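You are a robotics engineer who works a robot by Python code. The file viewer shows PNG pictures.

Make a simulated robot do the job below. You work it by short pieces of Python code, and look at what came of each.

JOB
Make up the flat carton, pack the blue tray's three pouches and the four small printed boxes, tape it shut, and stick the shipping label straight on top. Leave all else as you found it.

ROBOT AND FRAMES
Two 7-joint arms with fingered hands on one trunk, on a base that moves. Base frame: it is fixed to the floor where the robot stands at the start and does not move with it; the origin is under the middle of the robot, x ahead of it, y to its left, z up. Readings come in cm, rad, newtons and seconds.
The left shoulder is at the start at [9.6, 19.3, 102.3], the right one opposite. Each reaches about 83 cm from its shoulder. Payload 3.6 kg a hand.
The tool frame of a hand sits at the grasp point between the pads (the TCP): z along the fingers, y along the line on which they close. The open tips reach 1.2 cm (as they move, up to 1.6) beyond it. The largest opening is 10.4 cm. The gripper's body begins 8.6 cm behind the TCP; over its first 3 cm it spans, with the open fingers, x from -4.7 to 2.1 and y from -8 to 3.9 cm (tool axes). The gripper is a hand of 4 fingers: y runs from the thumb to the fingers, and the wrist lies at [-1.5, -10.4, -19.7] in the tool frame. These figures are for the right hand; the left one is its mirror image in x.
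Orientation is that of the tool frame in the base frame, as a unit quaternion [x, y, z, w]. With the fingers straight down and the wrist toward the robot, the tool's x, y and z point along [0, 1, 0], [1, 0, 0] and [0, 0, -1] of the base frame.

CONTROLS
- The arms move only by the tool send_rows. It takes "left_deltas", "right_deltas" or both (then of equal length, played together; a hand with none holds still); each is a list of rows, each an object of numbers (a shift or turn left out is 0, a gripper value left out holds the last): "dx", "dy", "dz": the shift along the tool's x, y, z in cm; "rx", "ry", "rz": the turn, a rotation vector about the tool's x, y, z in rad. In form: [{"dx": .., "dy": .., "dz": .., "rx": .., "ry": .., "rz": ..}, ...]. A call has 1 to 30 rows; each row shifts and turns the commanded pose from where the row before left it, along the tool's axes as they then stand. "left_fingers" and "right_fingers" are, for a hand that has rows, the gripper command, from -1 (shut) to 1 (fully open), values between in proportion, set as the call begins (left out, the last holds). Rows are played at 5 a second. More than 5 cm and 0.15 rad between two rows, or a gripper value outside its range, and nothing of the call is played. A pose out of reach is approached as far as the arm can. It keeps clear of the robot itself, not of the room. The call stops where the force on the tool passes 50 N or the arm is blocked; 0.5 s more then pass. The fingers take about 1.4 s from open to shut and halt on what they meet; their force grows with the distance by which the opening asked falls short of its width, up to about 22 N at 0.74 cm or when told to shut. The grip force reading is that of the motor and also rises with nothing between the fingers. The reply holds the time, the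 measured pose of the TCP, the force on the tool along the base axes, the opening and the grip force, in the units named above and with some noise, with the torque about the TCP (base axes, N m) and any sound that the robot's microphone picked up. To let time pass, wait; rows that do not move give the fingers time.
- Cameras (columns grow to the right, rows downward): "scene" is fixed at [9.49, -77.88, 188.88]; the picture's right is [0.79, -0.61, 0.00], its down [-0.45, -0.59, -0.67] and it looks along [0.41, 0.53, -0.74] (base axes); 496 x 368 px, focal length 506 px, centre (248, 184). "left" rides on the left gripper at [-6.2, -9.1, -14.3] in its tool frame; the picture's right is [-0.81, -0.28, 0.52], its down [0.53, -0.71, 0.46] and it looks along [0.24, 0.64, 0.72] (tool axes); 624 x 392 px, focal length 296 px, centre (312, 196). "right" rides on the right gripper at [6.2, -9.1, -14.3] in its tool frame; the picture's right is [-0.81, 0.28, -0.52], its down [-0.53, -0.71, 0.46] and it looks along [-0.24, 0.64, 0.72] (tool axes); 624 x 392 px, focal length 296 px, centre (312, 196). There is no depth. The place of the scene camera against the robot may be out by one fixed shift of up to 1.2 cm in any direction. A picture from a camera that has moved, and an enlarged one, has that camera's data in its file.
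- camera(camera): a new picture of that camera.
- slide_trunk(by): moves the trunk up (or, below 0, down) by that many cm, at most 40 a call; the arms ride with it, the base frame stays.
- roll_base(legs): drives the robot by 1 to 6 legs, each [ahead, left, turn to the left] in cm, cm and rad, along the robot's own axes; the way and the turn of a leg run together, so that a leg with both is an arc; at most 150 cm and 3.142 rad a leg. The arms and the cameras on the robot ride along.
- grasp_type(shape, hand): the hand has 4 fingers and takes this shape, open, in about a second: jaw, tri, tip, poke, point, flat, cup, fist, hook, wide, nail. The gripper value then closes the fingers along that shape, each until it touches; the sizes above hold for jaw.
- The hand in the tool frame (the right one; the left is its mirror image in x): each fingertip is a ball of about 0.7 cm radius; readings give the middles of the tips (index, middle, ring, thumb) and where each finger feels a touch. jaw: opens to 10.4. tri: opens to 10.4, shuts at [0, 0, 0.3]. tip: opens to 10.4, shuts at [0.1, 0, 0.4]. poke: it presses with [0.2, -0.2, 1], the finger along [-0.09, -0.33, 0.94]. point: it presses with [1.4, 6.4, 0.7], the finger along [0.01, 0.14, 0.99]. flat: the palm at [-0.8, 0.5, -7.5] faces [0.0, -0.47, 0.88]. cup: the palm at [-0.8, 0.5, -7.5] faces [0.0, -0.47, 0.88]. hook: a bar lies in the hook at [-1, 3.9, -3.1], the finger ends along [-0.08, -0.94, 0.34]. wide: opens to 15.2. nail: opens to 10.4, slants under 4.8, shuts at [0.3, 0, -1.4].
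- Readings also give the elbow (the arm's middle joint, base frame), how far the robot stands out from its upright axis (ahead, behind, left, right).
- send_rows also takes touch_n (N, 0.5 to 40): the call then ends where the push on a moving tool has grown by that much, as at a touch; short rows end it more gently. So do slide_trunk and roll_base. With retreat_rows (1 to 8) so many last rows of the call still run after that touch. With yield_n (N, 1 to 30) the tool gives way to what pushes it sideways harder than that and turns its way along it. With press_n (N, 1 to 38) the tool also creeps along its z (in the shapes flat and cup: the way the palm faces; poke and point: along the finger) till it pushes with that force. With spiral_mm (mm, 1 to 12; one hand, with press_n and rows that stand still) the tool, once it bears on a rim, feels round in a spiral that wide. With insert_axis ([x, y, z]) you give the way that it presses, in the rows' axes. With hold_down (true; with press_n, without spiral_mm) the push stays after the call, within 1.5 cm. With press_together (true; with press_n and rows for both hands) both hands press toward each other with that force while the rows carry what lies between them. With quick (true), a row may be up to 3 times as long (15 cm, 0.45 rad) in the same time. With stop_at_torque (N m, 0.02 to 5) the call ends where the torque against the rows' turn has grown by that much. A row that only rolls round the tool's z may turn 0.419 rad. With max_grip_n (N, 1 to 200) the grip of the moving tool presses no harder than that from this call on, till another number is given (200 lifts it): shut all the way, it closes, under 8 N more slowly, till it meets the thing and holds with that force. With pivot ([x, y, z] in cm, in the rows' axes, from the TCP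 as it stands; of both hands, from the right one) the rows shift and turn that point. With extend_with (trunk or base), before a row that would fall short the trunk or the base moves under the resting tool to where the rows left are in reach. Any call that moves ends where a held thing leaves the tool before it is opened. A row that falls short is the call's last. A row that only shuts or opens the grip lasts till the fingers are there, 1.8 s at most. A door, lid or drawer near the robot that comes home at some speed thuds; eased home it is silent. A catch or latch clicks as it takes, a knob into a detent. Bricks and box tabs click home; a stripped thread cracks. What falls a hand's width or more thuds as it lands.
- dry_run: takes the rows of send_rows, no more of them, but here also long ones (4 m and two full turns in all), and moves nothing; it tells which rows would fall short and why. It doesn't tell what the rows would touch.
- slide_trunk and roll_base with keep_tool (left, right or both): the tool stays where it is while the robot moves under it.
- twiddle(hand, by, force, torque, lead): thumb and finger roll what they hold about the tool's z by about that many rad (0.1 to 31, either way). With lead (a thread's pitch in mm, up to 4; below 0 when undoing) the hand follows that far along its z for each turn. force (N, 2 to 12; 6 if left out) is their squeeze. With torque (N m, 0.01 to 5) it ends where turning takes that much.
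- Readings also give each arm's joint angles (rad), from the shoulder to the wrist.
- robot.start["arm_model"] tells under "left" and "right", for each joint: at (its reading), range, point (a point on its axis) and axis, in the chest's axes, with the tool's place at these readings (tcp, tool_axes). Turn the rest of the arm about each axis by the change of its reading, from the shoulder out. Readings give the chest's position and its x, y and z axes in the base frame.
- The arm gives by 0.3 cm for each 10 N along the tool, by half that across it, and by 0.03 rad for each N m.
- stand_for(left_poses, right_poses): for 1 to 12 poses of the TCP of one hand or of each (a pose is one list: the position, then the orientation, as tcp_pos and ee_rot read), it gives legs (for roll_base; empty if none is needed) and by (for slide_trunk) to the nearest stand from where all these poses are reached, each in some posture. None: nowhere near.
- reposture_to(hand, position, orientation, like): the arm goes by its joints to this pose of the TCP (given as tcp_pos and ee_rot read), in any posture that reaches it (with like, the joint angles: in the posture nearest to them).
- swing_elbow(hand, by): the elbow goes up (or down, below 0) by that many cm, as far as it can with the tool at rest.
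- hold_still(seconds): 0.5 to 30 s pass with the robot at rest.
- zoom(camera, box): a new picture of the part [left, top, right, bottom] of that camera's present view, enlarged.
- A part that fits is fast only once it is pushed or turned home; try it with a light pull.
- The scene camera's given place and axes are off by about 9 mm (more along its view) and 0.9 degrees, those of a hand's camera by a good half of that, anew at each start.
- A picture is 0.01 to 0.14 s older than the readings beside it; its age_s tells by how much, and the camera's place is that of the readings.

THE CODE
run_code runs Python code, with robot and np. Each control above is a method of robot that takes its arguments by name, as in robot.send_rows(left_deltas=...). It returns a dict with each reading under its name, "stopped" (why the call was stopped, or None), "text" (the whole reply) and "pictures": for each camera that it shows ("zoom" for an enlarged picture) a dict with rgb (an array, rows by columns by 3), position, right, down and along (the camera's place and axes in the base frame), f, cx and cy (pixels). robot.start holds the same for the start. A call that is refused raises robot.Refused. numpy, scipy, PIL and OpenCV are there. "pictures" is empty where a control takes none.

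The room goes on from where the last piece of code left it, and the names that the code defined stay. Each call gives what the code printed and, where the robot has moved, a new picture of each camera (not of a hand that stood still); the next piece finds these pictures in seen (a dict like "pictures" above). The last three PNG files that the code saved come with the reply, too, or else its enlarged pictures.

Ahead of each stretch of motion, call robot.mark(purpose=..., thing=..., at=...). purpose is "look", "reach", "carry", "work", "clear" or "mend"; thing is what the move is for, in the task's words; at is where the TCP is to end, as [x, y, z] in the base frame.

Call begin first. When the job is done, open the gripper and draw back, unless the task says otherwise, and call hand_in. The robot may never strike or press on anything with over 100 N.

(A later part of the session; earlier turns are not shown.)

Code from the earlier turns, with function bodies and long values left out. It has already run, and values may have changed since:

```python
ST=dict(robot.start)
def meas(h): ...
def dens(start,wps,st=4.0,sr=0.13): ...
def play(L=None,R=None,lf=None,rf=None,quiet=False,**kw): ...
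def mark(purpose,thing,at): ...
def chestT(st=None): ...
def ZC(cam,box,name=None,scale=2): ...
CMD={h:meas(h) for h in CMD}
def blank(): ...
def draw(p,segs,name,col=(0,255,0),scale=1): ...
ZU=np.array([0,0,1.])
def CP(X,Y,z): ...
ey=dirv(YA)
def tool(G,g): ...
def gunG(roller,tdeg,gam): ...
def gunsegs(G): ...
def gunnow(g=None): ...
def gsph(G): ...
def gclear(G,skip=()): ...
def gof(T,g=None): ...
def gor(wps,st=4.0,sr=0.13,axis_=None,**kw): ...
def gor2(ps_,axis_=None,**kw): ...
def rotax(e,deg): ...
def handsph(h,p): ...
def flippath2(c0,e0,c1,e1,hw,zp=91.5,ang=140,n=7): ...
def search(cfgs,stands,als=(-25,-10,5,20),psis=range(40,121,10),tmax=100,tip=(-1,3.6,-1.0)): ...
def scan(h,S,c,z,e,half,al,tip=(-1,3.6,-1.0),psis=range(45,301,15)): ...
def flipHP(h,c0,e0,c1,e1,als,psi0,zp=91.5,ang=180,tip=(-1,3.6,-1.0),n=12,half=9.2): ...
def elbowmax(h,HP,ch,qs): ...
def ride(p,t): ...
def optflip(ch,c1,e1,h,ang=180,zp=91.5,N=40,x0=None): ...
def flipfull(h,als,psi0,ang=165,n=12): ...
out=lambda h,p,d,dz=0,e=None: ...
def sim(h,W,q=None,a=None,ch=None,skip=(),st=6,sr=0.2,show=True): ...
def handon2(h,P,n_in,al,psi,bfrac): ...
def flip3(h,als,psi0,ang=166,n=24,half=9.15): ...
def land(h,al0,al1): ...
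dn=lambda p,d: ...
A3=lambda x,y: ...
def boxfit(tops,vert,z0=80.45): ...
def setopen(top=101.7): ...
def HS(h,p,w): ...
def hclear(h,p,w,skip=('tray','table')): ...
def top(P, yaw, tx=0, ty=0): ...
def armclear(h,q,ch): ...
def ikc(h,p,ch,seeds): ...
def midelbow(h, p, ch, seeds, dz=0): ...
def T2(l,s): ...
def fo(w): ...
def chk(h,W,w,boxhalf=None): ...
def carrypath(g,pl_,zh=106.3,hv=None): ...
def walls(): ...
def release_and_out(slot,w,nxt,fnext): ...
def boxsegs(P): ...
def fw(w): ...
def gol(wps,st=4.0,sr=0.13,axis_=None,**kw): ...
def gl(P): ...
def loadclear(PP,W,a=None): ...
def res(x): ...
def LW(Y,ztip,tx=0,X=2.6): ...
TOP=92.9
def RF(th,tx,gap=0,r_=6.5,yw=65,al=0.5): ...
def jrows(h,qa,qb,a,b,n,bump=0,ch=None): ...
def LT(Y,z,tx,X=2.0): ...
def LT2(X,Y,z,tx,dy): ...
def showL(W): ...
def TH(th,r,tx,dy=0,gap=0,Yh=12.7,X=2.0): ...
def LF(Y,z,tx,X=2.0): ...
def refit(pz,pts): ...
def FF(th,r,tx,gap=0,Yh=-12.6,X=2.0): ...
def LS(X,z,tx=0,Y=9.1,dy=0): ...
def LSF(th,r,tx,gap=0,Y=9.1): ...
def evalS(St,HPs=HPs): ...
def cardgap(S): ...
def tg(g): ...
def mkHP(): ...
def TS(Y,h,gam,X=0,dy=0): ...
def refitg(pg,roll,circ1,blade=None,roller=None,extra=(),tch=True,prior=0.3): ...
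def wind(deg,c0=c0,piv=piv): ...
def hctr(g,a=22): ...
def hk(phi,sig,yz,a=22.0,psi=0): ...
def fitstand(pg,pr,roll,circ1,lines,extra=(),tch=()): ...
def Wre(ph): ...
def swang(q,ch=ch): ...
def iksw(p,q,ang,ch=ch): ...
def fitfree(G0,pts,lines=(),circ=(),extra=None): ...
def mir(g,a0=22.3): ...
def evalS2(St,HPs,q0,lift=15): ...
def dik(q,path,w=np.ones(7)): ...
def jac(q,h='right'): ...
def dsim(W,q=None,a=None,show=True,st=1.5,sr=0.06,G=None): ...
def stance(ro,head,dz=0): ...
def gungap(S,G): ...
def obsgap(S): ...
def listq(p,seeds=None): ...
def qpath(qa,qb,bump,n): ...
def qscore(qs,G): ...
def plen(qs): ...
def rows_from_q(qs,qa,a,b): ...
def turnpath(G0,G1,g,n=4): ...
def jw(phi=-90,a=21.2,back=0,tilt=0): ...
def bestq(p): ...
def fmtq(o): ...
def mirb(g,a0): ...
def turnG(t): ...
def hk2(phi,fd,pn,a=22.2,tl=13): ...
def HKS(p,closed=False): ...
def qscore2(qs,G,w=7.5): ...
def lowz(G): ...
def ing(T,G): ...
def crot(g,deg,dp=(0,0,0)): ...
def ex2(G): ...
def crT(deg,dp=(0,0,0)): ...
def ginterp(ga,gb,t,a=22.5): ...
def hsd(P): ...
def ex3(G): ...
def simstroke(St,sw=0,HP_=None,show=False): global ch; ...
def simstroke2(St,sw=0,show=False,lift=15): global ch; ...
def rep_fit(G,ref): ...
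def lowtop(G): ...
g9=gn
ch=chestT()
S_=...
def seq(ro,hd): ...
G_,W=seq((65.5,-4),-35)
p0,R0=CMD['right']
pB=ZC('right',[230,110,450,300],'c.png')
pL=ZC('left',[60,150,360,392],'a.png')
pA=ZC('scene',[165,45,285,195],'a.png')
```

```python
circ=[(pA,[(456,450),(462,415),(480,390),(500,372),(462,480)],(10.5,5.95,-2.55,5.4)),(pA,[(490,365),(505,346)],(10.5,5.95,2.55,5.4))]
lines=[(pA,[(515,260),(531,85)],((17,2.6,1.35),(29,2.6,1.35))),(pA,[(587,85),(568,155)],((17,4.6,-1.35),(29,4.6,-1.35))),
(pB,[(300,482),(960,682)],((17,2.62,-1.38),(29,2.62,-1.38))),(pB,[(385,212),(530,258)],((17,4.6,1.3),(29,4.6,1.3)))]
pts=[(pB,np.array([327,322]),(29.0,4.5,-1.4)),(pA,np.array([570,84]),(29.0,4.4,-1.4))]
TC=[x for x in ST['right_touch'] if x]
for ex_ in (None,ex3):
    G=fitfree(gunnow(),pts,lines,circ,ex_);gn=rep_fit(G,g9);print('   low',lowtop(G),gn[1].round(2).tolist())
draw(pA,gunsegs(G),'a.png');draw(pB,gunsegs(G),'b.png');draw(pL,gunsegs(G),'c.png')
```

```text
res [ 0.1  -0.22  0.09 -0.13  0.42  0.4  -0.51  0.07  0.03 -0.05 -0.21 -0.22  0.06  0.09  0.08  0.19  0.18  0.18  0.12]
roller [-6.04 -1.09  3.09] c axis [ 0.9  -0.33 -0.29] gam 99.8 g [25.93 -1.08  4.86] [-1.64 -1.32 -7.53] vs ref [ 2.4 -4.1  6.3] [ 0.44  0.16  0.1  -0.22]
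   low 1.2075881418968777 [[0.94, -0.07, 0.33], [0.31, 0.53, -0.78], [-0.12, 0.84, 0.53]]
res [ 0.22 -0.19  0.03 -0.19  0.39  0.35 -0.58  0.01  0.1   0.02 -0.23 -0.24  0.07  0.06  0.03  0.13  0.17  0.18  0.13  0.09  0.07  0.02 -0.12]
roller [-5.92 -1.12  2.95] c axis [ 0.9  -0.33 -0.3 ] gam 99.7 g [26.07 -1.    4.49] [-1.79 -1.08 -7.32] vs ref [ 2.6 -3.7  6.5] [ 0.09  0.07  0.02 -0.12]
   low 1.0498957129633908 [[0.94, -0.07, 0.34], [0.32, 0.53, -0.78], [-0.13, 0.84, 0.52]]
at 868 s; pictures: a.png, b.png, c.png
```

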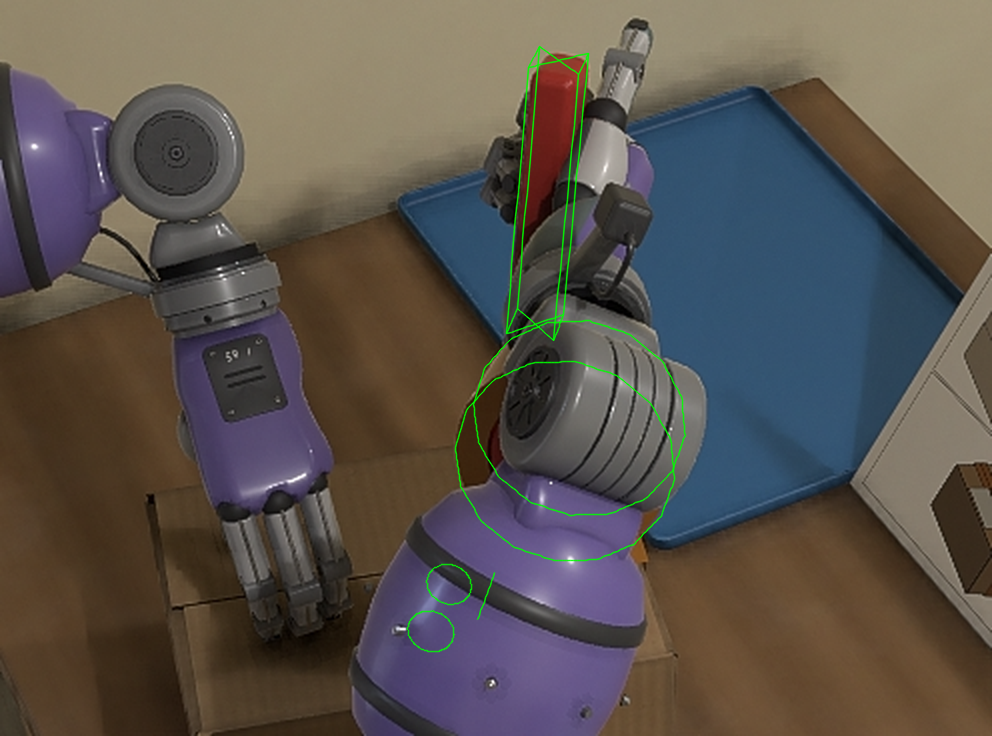

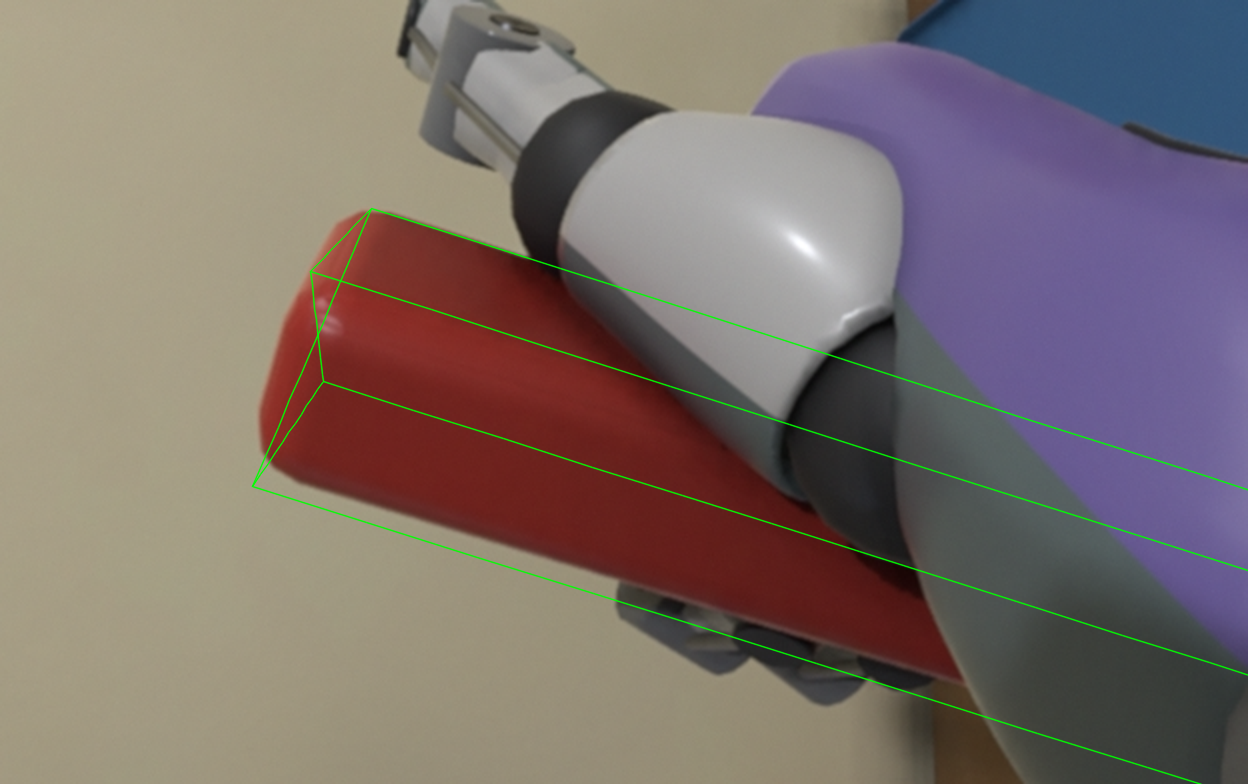

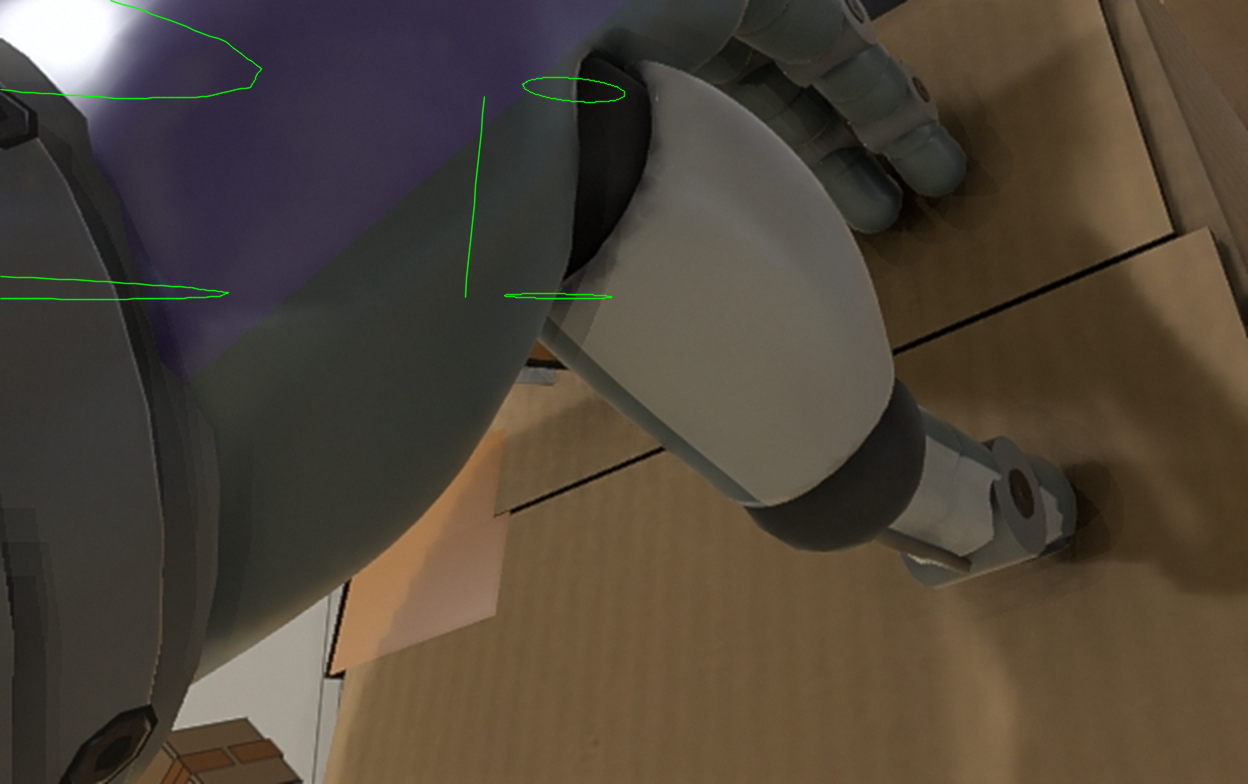

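```python
circ.append((pL,[(530,364),(560,364)],(0,0,2.55,1.2)))
G=fitfree(gunnow(gn),pts,lines,circ,ex3);gn=rep_fit(G,g9);g9=gn;g_act=g9
CMD['right']=(meas('right')[0],CMD['right'][1])
G_=gunG((65.5,-4,81.27),-35+180,130.3)
up1=(CMD['right'][0]+ZU*2.5-ey*1.5,CMD['right'][1])
via=tool(gunG(CP(-12,-9,TOP+5),160,115),g9);S1=tool((G_[0]+ZU*9,G_[1]),g9)
for p in dens(CMD['right'],[up1,via,S1],2.5,0.1):
    G=gof(p);print(G[0].round(1),gclear(G),cardgap(gsph(G)),cardgap(HKS(p,True)))
q=dsim([up1,via]);print(swang(q,ch))
```

```text
res [ 0.3  -0.1  -0.02 -0.01  0.49  0.42 -0.61 -0.01  0.03  0.11 -0.21 -0.2   0.02  0.02  0.07  0.04  0.02  0.21  0.27  0.07  0.03  0.07  0.09  0.05 -0.11]
roller [-4.53 -1.6   2.51] c axis [ 0.9  -0.37 -0.25] gam 98.7 g [25.86 -1.16  4.35] [-1.85 -0.88 -7.23] vs ref [ 4.2 -6.9  6.3] [ 0.07  0.09  0.05 -0.11]
[57.8  9.4 96.9] (2.2, 'carton') 29.2 34.1
[58.5  9.2 98.1] (3.4, 'carton') 29.1 34.0
[59.1  8.2 97.9] (3.2, 'carton') 28.0 32.9
[59.7  7.2 97.7] (3.1, 'carton') 27.0 31.8
[60.2  6.2 97.6] (3.0, 'carton') 26.0 30.6
[60.8  5.2 97.5] (3.0, 'carton') 25.0 29.4
[61.2  4.1 97.5] (3.1, 'carton') 24.1 28.3
[61.7  3.  97.6] (3.2, 'carton') 23.2 27.2
[62.1  2.  97.7] (3.4, 'carton') 22.5 26.1
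[62.5  0.9 97.9] (3.8, 'carton') 21.8 24.6
[62.8  0.1 96.7] (2.8, 'carton') 20.7 23.6
[63.1 -0.6 95.5] (2.2, 'carton') 19.6 22.1
[63.5 -1.3 94.4] (2.0, 'carton') 18.6 20.5
[63.9 -2.  93.3] (2.3, 'carton') 17.5 18.8
[64.4 -2.7 92.3] (2.8, 'carton') 16.5 17.1
[64.9 -3.3 91.2] (3.3, 'carton') 15.4 15.5
[65.5 -4.  90.3] (3.8, 'carton') 14.4 13.8
   [ 66.  18. 122.] [ 1.4 -0.1  0.1  1.6  0.8 -1.2  1.5] e0.0 m0.30 (5.7, 'label') (21.2, 'carton', 14) elb [ 42. -11.  99.]
   [ 73.   2. 122.] [ 1.4  0.1  0.5  1.2  1.5 -1.4  1.2] e0.0 m0.33 (6.0, 'label') (21.1, 'carton', 14) elb [ 46. -17. 101.]
18.485293557512655
at 868 s; pictures: none, as the robot has not moved
```

```python
via=tool(gunG(CP(-14.5,-10,TOP+4.5),157,118),g9)
r=gor([up1,via],st=1.5,sr=0.06)
print(ST['right_fingertips'],ST['right_touch'],ST['right_finger_gap'],ST['right_joint angles'])
pA=ZC('scene',[215,65,365,235],'a.png');draw(pA,gunsegs(gunnow()),'b.png')
pB=ZC('right',[230,110,450,300],'c.png')
```

```text
> stops so far: 1
roller [-14.34 -10.52   4.45] gam 116.6 F [-0.12 -0.94 -4.8 ] M [-0.04 -0.14  0.  ] | left F [-0.6  1.3 16.2]
[[0.68, 0.01, -4.53], [-1.12, -1.73, -5.57], [-2.71, -1.51, -6.03], [4.99, 4.81, -4.18]] [[0.91, -0.59, -4.68], [-0.94, -1.67, -5.91], [-2.55, -1.33, -6.34], [1.32, -1.93, -7.92]] 0.24 [1.332, 0.309, 0.274, 1.194, 1.759, -1.216, 1.171]
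at 872 s; pictures: scene, right, a.png, b.png, c.png
```

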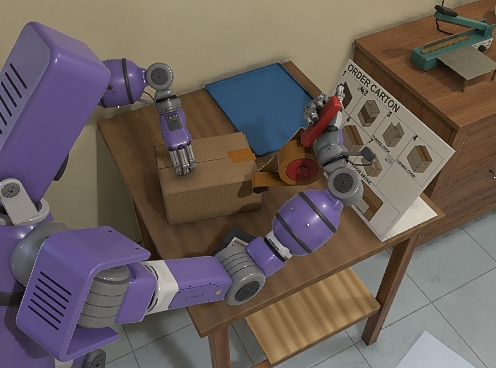

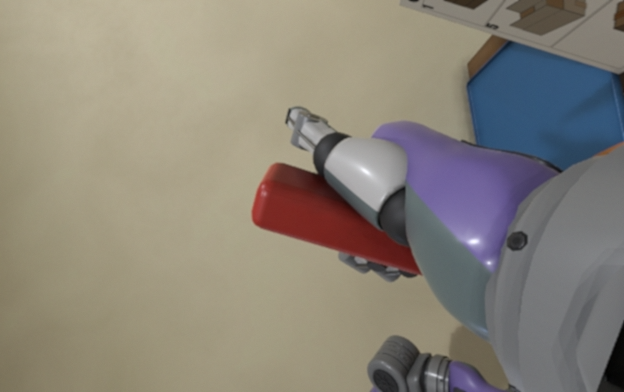

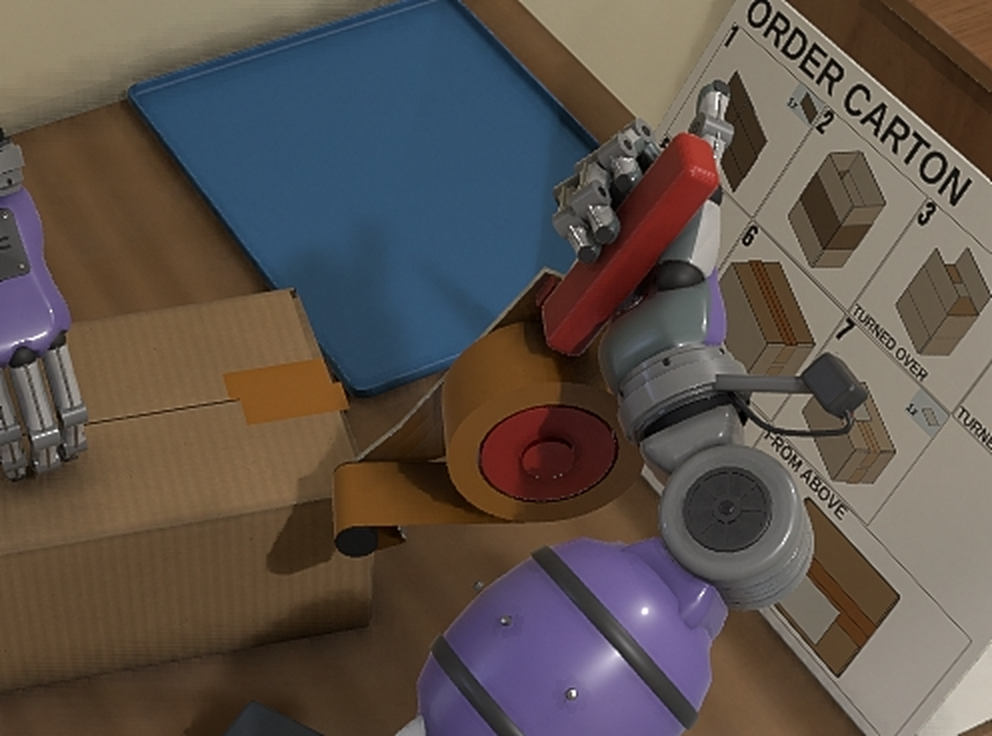

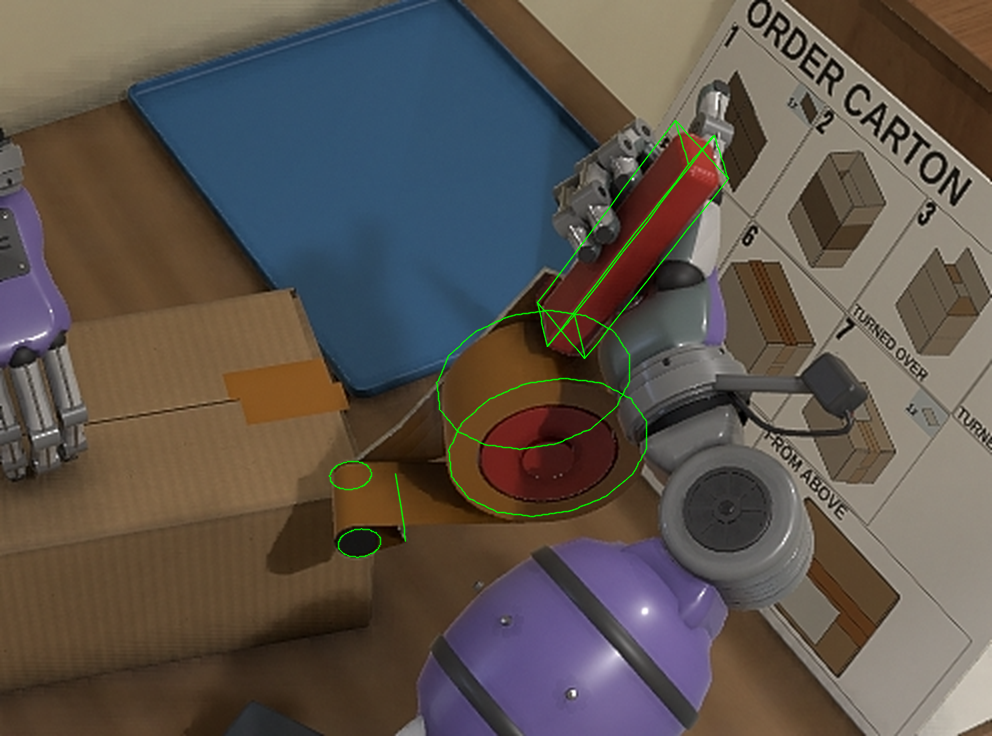

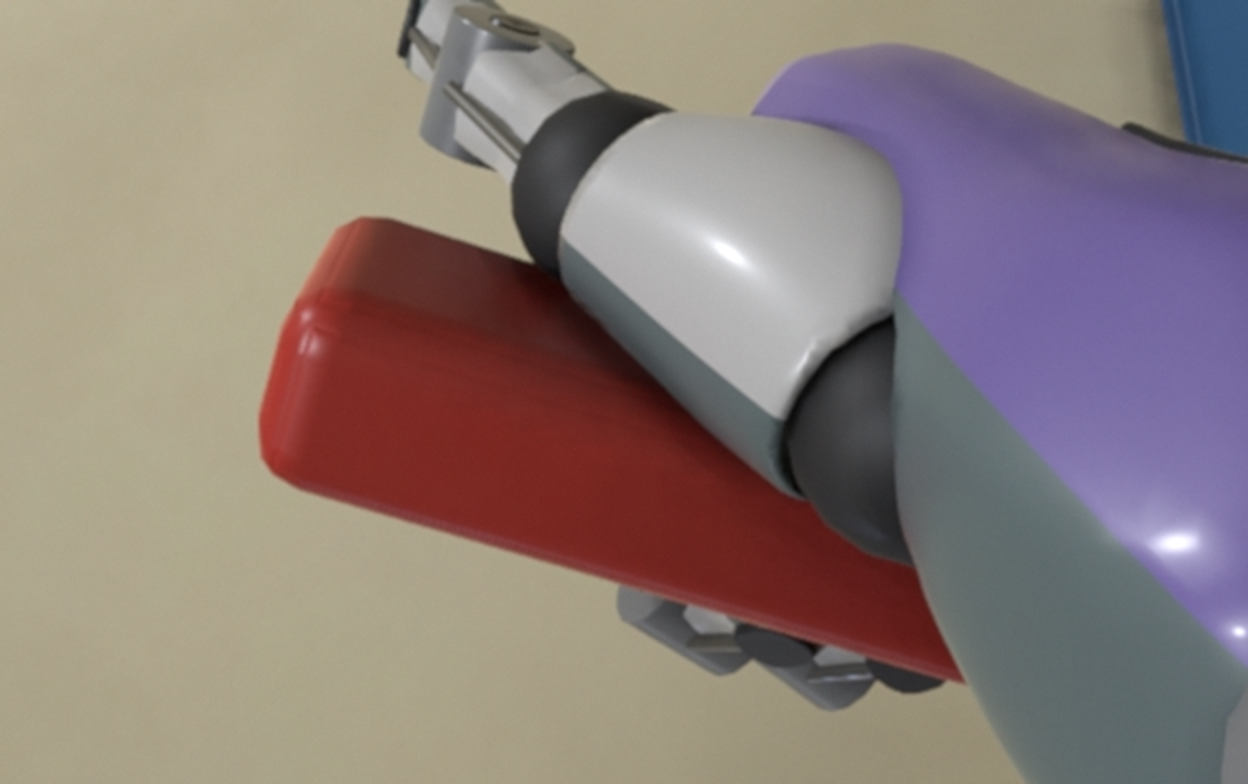

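```python
circ=[(pA,[(447,460),(460,420),(500,392),(560,382),(610,396),(643,460),(600,506),(535,521),(470,500)],(10.5,5.95,-2.55,5.4)),(pA,[(443,400),(455,362),(490,332),(530,322)],(10.5,5.95,2.55,5.4)),(pA,[(335,541),(356,527),(377,541),(356,556)],(0,0,-2.55,1.2)),(pA,[(352,462)],(0,0,2.55,1.2))]
lines=[(pA,[(548,300),(680,138)],((17,2.65,1.45),(29,2.65,1.45))),(pA,[(584,348),(714,188)],((17,4.55,-1.45),(29,4.55,-1.45))),
(pB,[(300,488),(960,682)],((17,2.62,-1.38),(29,2.62,-1.38))),(pB,[(385,218),(535,264)],((17,4.6,1.3),(29,4.6,1.3)))]
pts=[(pB,np.array([322,312]),(29.0,4.5,-1.4)),(pA,np.array([356,541]),(0,0,-2.55)),(pA,np.array([548,452]),(10.5,5.95,-2.55))]
TC=[x for x in ST['right_touch'] if x]
G=fitfree(gunnow(),pts,lines,circ,ex3);gn=rep_fit(G,g9);g9=gn;g_act=g9;print(gn[1].round(2).tolist())
ch=chestT();CMD['right']=meas('right');print(swang(np.array(ST['right_joint angles']),ch))
gA=hk2(58,3.45,1.9,22.6,10.5)
for ro,hd in [((66,-4.2),-35),((65,-4.2),-32)]:
    G_=gunG((ro[0],ro[1],81.27),hd+180,130.3);S1=tool((G_[0]+ZU*8,G_[1]),g9);S2=tool(G_,g9)
    print(ro,hd,min(gclear(gof(p),skip=('table',)) for p in dens(CMD['right'],[S1,S2],1.5,0.06)))
    q=dsim([S1,S2,tool(G_,gA),tool(G_,crot(gA,23)),tool((G_[0]+ZU*4,G_[1]),crot(gA,23))])
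blank()
```

```text
res [ 0.13  0.07  0.06  0.03 -0.09  0.14  0.12 -0.27  0.18  0.03 -0.04  0.02 -0.01 -0.    0.11  0.03  0.01  0.06  0.14  0.16  0.17  0.14  0.15  0.11  0.26  0.22  0.33  0.03  0.01  0.1   0.    0.05  0.26
  0.12  0.14  0.09]
roller [-14.24 -10.64   4.34] c axis [ 0.98 -0.21 -0.02] gam 116.2 g [25.9  -1.51  4.24] [-1.86 -1.13 -7.39] vs ref [ 4.9 -0.3  0.3] [0.26 0.12 0.14 0.09]
[[0.94, -0.12, 0.31], [0.33, 0.43, -0.84], [-0.03, 0.89, 0.45]]
0.4034675303079661
(66, -4.2) -35 (2.9, 'carton')
   [ 81. -10. 110.] [ 1.3  0.3  0.4  0.8  1.9 -1.3  0.9] e0.0 m0.71 (6.3, 'label') (13.0, 'table', 17) elb [ 46. -25.  99.]
   [ 81. -10. 102.] [ 1.4  0.4  0.4  0.3  2.  -1.4  0.6] e0.6 m0.29 (6.0, 'table') (5.4, 'table', 17) elb [ 48. -26. 101.]
   [ 78. -13. 101.] [ 1.1  0.4  0.4  0.7  1.9 -1.3  0.7] e0.0 m0.32 (6.1, 'printer') (6.2, 'table', 17) elb [ 44. -29.  96.]
   [ 80. -11. 100.] [ 0.9  0.4  0.3  1.3  1.6 -0.9  1.2] e0.0 m0.74 (5.7, 'printer') (9.5, 'table', 17) elb [ 40. -31.  93.]
   [ 80. -11. 104.] [ 1.   0.5  0.2  1.3  1.5 -0.9  1.4] e0.0 m0.85 (6.5, 'printer') (13.2, 'printer', 16) elb [ 40. -32.  94.]
(65, -4.2) -32 (3.0, 'carton')
   [ 80.  -9. 110.] [ 1.3  0.3  0.4  0.8  1.9 -1.3  0.9] e0.0 m0.71 (6.4, 'label') (12.9, 'table', 17) elb [ 46. -25.  99.]
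   [ 80.  -9. 102.] [ 1.4  0.4  0.4  0.4  1.9 -1.4  0.6] e0.9 m0.13 (5.7, 'printer') (5.2, 'table', 17) elb [ 47. -26. 101.]
   [ 78. -12. 101.] [ 1.2  0.4  0.4  0.7  1.9 -1.4  0.7] e1.3 m0.18 (5.0, 'printer') (6.0, 'table', 17) elb [ 44. -28.  97.]
   [ 80. -10. 100.] [ 1.   0.4  0.3  1.2  1.6 -1.   1.2] e0.0 m0.68 (5.5, 'printer') (9.3, 'table', 17) elb [ 40. -30.  93.]
   [ 80. -10. 104.] [ 1.   0.5  0.3  1.3  1.5 -0.9  1.3] e0.0 m0.83 (6.1, 'printer') (13.0, 'printer', 16) elb [ 41. -31.  94.]
at 872 s; pictures: x.png
```

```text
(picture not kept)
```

```python
for ro,hd in [((64.5,-3.6),-40),((64,-3.8),-38),((64,-3.2),-43),((63.5,-3.5),-40)]:
    G_=gunG((ro[0],ro[1],81.27),hd+180,130.3);S1=tool((G_[0]+ZU*8,G_[1]),g9);S2=tool(G_,g9)
    print(ro,hd,min(gclear(gof(p),skip=('table','printer','label')) for p in dens(CMD['right'],[S1,S2],1.5,0.06)),min(gclear(gof(p),skip=('table','carton')) for p in dens(CMD['right'],[S1,S2],1.5,0.06)))
    q=dsim([S1,S2,tool(G_,gA),tool(G_,crot(gA,23)),tool((G_[0]+ZU*4,G_[1]),crot(gA,23))])
blank()
```

```text
(64.5, -3.6) -40 (2.9, 'carton') (5.5, 'printer')
   [ 79. -10. 110.] [ 1.1  0.3  0.5  1.1  1.8 -1.1  1. ] e0.0 m0.68 (4.4, 'printer') (13.0, 'table', 17) elb [ 43. -25.  95.]
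   [ 79. -10. 102.] [ 1.2  0.3  0.5  0.8  1.9 -1.3  0.8] e0.0 m0.67 (2.3, 'printer') (5.4, 'table', 17) elb [ 43. -25.  95.]
   [ 76. -13. 101.] [ 1.   0.3  0.5  1.1  1.9 -1.2  0.8] e0.0 m0.68 (2.5, 'printer') (6.2, 'table', 17) elb [ 39. -28.  92.]
   [ 78. -11. 100.] [ 0.8  0.3  0.4  1.5  1.4 -0.9  1.4] e0.0 m0.71 (3.8, 'printer') (9.4, 'table', 17) elb [ 36. -30.  90.]
   [ 78. -11. 104.] [ 0.9  0.4  0.4  1.5  1.3 -0.9  1.5] e0.0 m0.75 (4.9, 'printer') (11.3, 'printer', 16) elb [ 37. -30.  91.]
(64, -3.8) -38 (3.0, 'carton') (4.9, 'printer')
   [ 79. -10. 110.] [ 1.1  0.3  0.5  1.1  1.9 -1.2  1. ] e0.0 m0.69 (4.6, 'printer') (13.0, 'table', 17) elb [ 43. -25.  95.]
   [ 79. -10. 102.] [ 1.2  0.3  0.5  0.8  1.9 -1.3  0.8] e0.0 m0.68 (2.6, 'printer') (5.4, 'table', 17) elb [ 43. -25.  95.]
   [ 76. -13. 101.] [ 1.   0.3  0.5  1.   1.9 -1.3  0.8] e0.0 m0.70 (2.8, 'printer') (6.2, 'table', 17) elb [ 40. -28.  92.]
   [ 78. -11. 100.] [ 0.8  0.3  0.4  1.4  1.4 -0.9  1.3] e0.0 m0.72 (4.1, 'printer') (9.4, 'table', 17) elb [ 37. -30.  90.]
   [ 78. -11. 104.] [ 0.9  0.4  0.4  1.5  1.4 -0.9  1.5] e0.0 m0.76 (5.0, 'printer') (11.4, 'printer', 16) elb [ 38. -31.  91.]
(64, -3.2) -43 (2.8, 'carton') (5.2, 'printer')
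   [ 78. -11. 110.] [ 1.1  0.2  0.5  1.2  1.8 -1.1  1.1] e0.0 m0.65 (3.6, 'printer') (12.4, 'printer', 17) elb [ 41. -25.  93.]
   [ 78. -11. 102.] [ 1.1  0.2  0.6  0.9  1.9 -1.2  0.8] e0.0 m0.63 (0.9, 'printer') (5.4, 'table', 17) elb [ 41. -24.  93.]
   [ 75. -13. 101.] [ 0.9  0.3  0.5  1.2  1.8 -1.2  0.9] e0.0 m0.64 (1.2, 'printer') (6.2, 'table', 17) elb [ 37. -28.  91.]
   [ 77. -12. 100.] [ 0.8  0.3  0.4  1.6  1.3 -0.8  1.4] e0.0 m0.67 (3.3, 'printer') (9.2, 'table', 17) elb [ 35. -29.  89.]
   [ 77. -12. 104.] [ 0.8  0.3  0.4  1.6  1.2 -0.9  1.6] e0.0 m0.72 (4.6, 'printer') (10.5, 'printer', 16) elb [ 36. -30.  90.]
(63.5, -3.5) -40 (3.0, 'carton') (4.6, 'printer')
   [ 78. -10. 110.] [ 1.1  0.3  0.5  1.2  1.8 -1.1  1.1] e0.0 m0.66 (3.9, 'printer') (12.7, 'printer', 17) elb [ 42. -25.  94.]
   [ 78. -10. 102.] [ 1.1  0.3  0.5  0.9  1.9 -1.2  0.8] e0.0 m0.65 (1.5, 'printer') (5.4, 'table', 17) elb [ 42. -25.  94.]
   [ 75. -13. 101.] [ 0.9  0.3  0.5  1.1  1.8 -1.2  0.9] e0.0 m0.66 (1.8, 'printer') (6.2, 'table', 17) elb [ 38. -28.  91.]
   [ 77. -11. 100.] [ 0.8  0.3  0.4  1.5  1.4 -0.9  1.4] e0.0 m0.69 (3.6, 'printer') (9.3, 'table', 17) elb [ 36. -30.  90.]
   [ 77. -11. 104.] [ 0.8  0.4  0.4  1.6  1.3 -0.9  1.5] e0.0 m0.74 (4.8, 'printer') (10.8, 'printer', 16) elb [ 37. -30.  90.]
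at 872 s; pictures: x.png
```

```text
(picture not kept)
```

```python
GN=gunG((64.6,-4.0,81.27),-37+180,130.3)
S1=tool((GN[0]+ZU*8,GN[1]),g9);S2=tool((GN[0]+ZU*1.2,GN[1]),g9)
mark('mend','tape gun',tool(GN,g9)[0])
r=gor([S1,S2],st=1.5,sr=0.06)
ch=chestT();q=np.array(ST['right_joint angles']);print(q,swang(q,ch),armclear('right',q,ch),ST['right_finger_gap'])
pA=ZC('scene',[240,165,365,260],'a.png');draw(pA,gunsegs(gunnow()),'b.png')
pB=ZC('right',[230,110,450,300],'c.png')
```

```text
> stops so far: 1
roller [-15.98 -12.32 -10.4 ] gam 128.5 F [-0.79  0.51 -4.3 ] M [-0.19 -0.1  -0.03] | left F [-0.2  0.5 15.6]
[ 1.22  0.3   0.5   0.71  1.91 -1.3   0.76] 7.930478752333378 (3.6, 'printer') 0.24
at 876 s; pictures: scene, right, a.png, b.png, c.png
```

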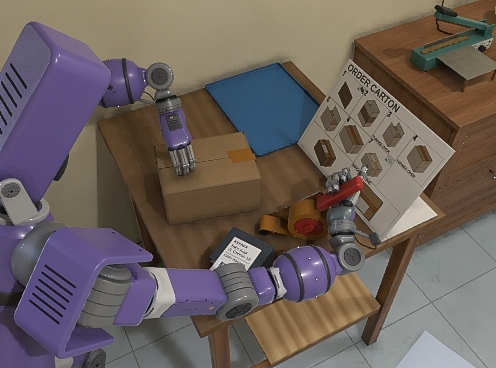

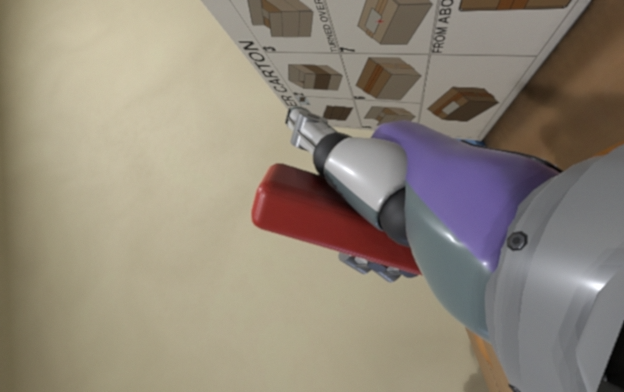

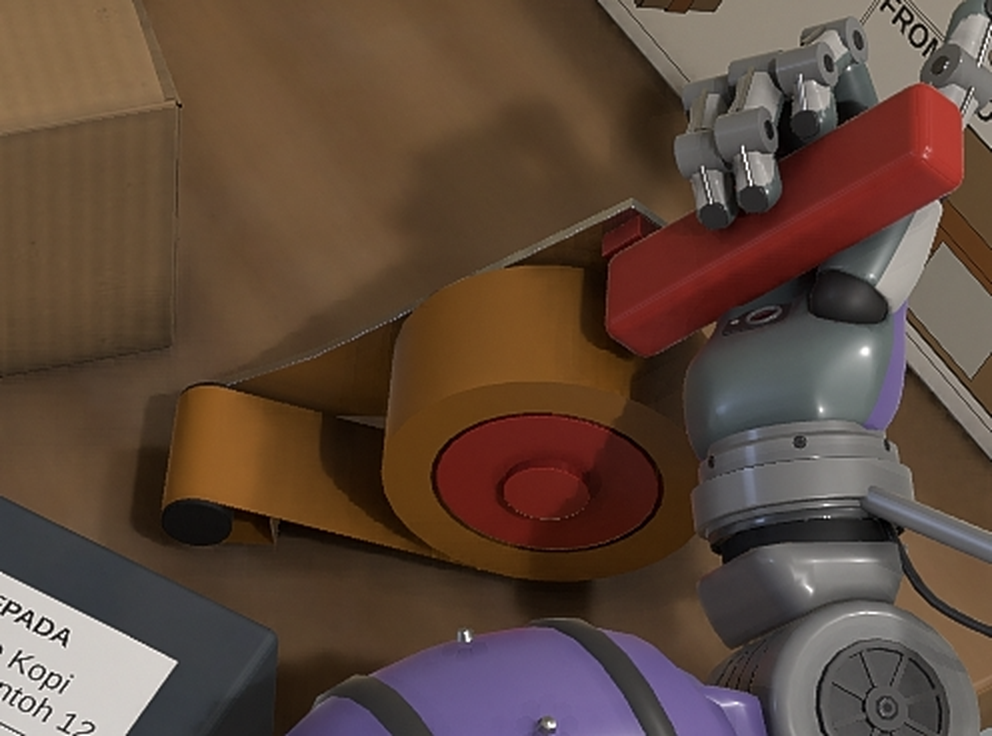

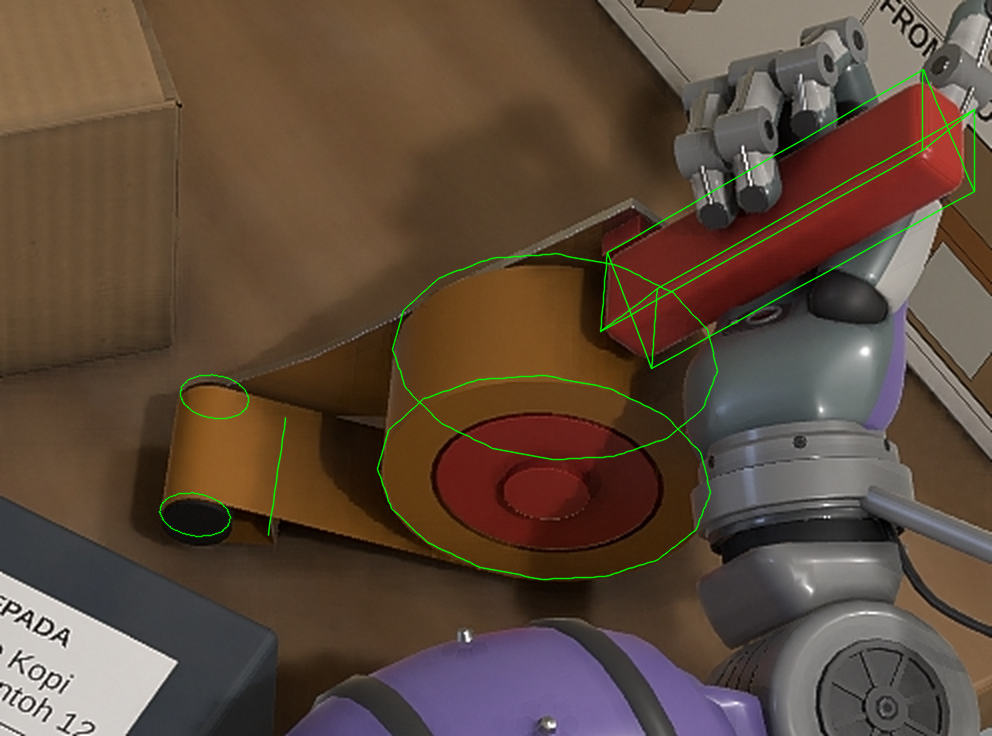

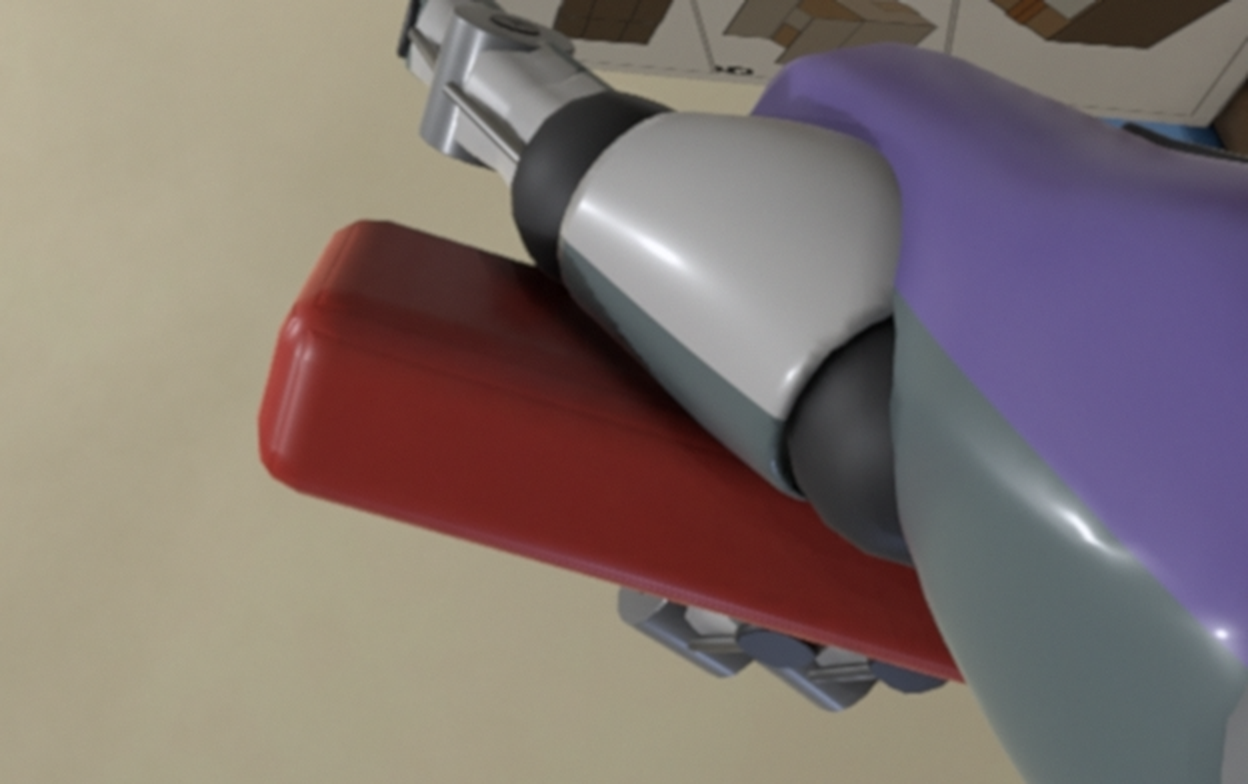

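```python
p0,R0=CMD['right']
r=gor2([(p0-ZU*z,R0) for z in(0.3,0.6,0.8,1.0,1.15,1.25,1.25,1.25,1.25)])
print(ST['right_finger_gap'],lowz(gunnow()))
pA=ZC('scene',[240,165,365,260],'a.png');draw(pA,gunsegs(gunnow()),'a.png')
```

```text
> right_mean force: [1.65, 0.18, 1.31]
roller [-15.86 -12.1  -11.64] gam 128.4 F [ 0.36 -1.71  2.5 ] M [-0.24  0.05  0.08] | left F [-1.2 -0.8 15.2]
0.24 [ 0.   -0.04]
at 878 s; pictures: scene, right, a.png
```

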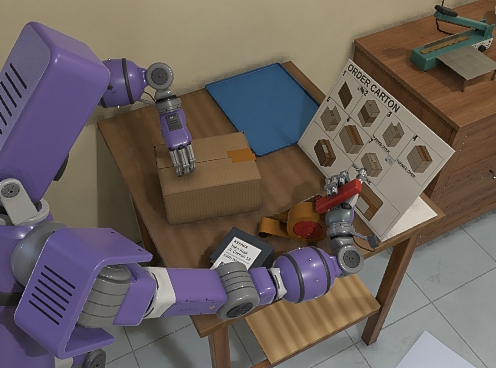

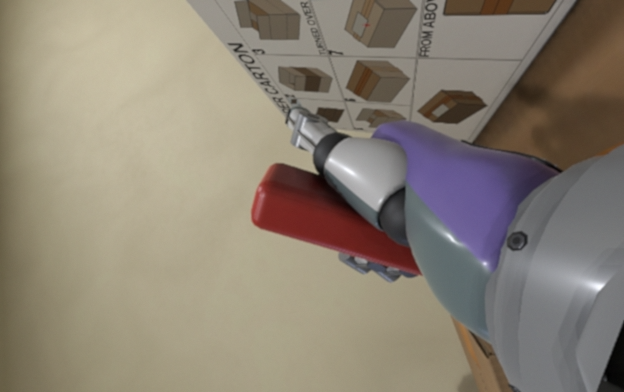

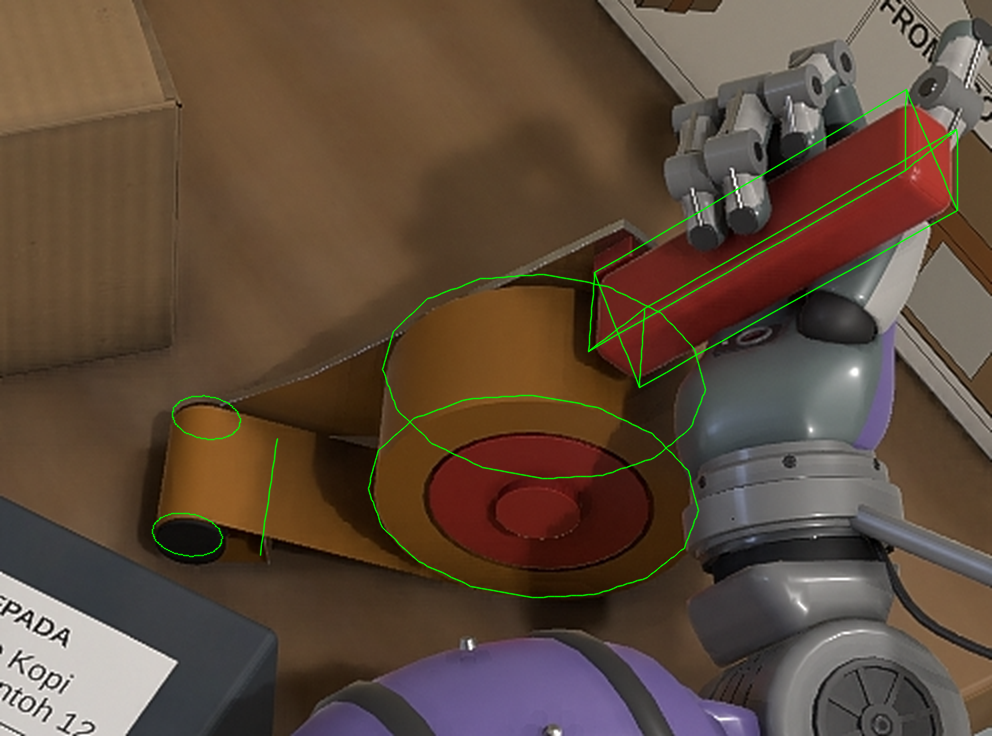

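```python
GF=gunnow();GF=gunG((GF[0][0],GF[0][1],81.27),np.degrees(np.arctan2(-GF[1][1,1],-GF[1][0,1])),130.3);print(GF[0],GF[1][:,2])
WA=[tool(GF,hk2(62,-0.8,2.3,22.9,18)),tool(GF,hk2(60,1.0,2.7,22.8,14)),tool(GF,hk2(58,2.5,2.2,22.7,10.5))]
for p in dens(CMD['right'],WA,0.7,0.05): print(p[0].round(1),gungap(HKS(p),GF))
q=dsim(WA)
p0,R0=CMD['right'];P0=(p0+ZU*0.1,R0)
r=play(R=[P0]*5+dens(P0,WA,0.7,0.04),rf=1)
print(ST['right_fingertips'])
pA=ZC('scene',[240,165,365,260],'a.png');draw(pA,gunsegs(GF),'b.png')
pB=ZC('right',[230,80,450,280],'c.png');draw(pB,gunsegs(GF),'c.png')
```

```text
[64.51 -3.69 81.27] [0.6 0.8 0. ]
[ 79.6 -10.1 101.4] (-0.5, 1, 27)
[ 79.6 -10.1 100.8] (-0.9, 1, 27)
[ 79.3 -10.6 100.6] (-0.8, 1, 27)
[ 78.9 -11.  100.4] (-0.5, 1, 27)
[ 78.6 -11.5 100.2] (0.1, 1, 27)
[ 78.1 -11.7 100.3] (0.4, 1, 11)
[ 77.7 -11.9 100.4] (0.5, 1, 11)
[ 77.3 -12.2 100.5] (0.5, 1, 11)
   [ 80. -10. 101.] [ 1.3  0.4  0.5  0.6  1.9 -1.4  0.7] e0.0 m0.53 (4.2, 'printer') (5.6, 'table', 17) elb [ 45. -26.  98.]
   [ 79. -11. 100.] [ 1.2  0.4  0.5  0.7  1.9 -1.3  0.7] e0.0 m0.61 (4.5, 'printer') (6.3, 'table', 17) elb [ 44. -27.  96.]
   [ 77. -12. 100.] [ 1.1  0.3  0.5  0.9  1.9 -1.3  0.8] e0.0 m0.69 (4.4, 'printer') (7.6, 'table', 17) elb [ 42. -28.  94.]
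t 881.1 stopped: None
  right p [ 77.3  -11.82 100.24] err [ 0.03  0.33 -0.21] 0.3deg F [0.57 0.81 0.1 ] M [ 0.02 -0.03  0.01] gap 3.98 grip 0.1 
      q [ 1.07  0.34  0.49  0.89  1.85 -1.3   0.76] elbow [ 41.76 -27.68  94.08]
  > left_still pressing with: 16
  > left_touch: [[-0.97, 3.79, 1.22], [0.76, 3.74, 1.24], -, [-0.36, -4.23, 1.24]]
  > right joints allow a turn about the tool's z of: [0.698, -0.873]
  > stops so far: 1
[[0.73, 3.26, -1.57], [-0.93, 3.66, -1.13], [-2.8, 3.14, -1.59], [4.99, 4.81, -4.18]]
at 881 s; pictures: scene, right, a.png, b.png, c.png
```

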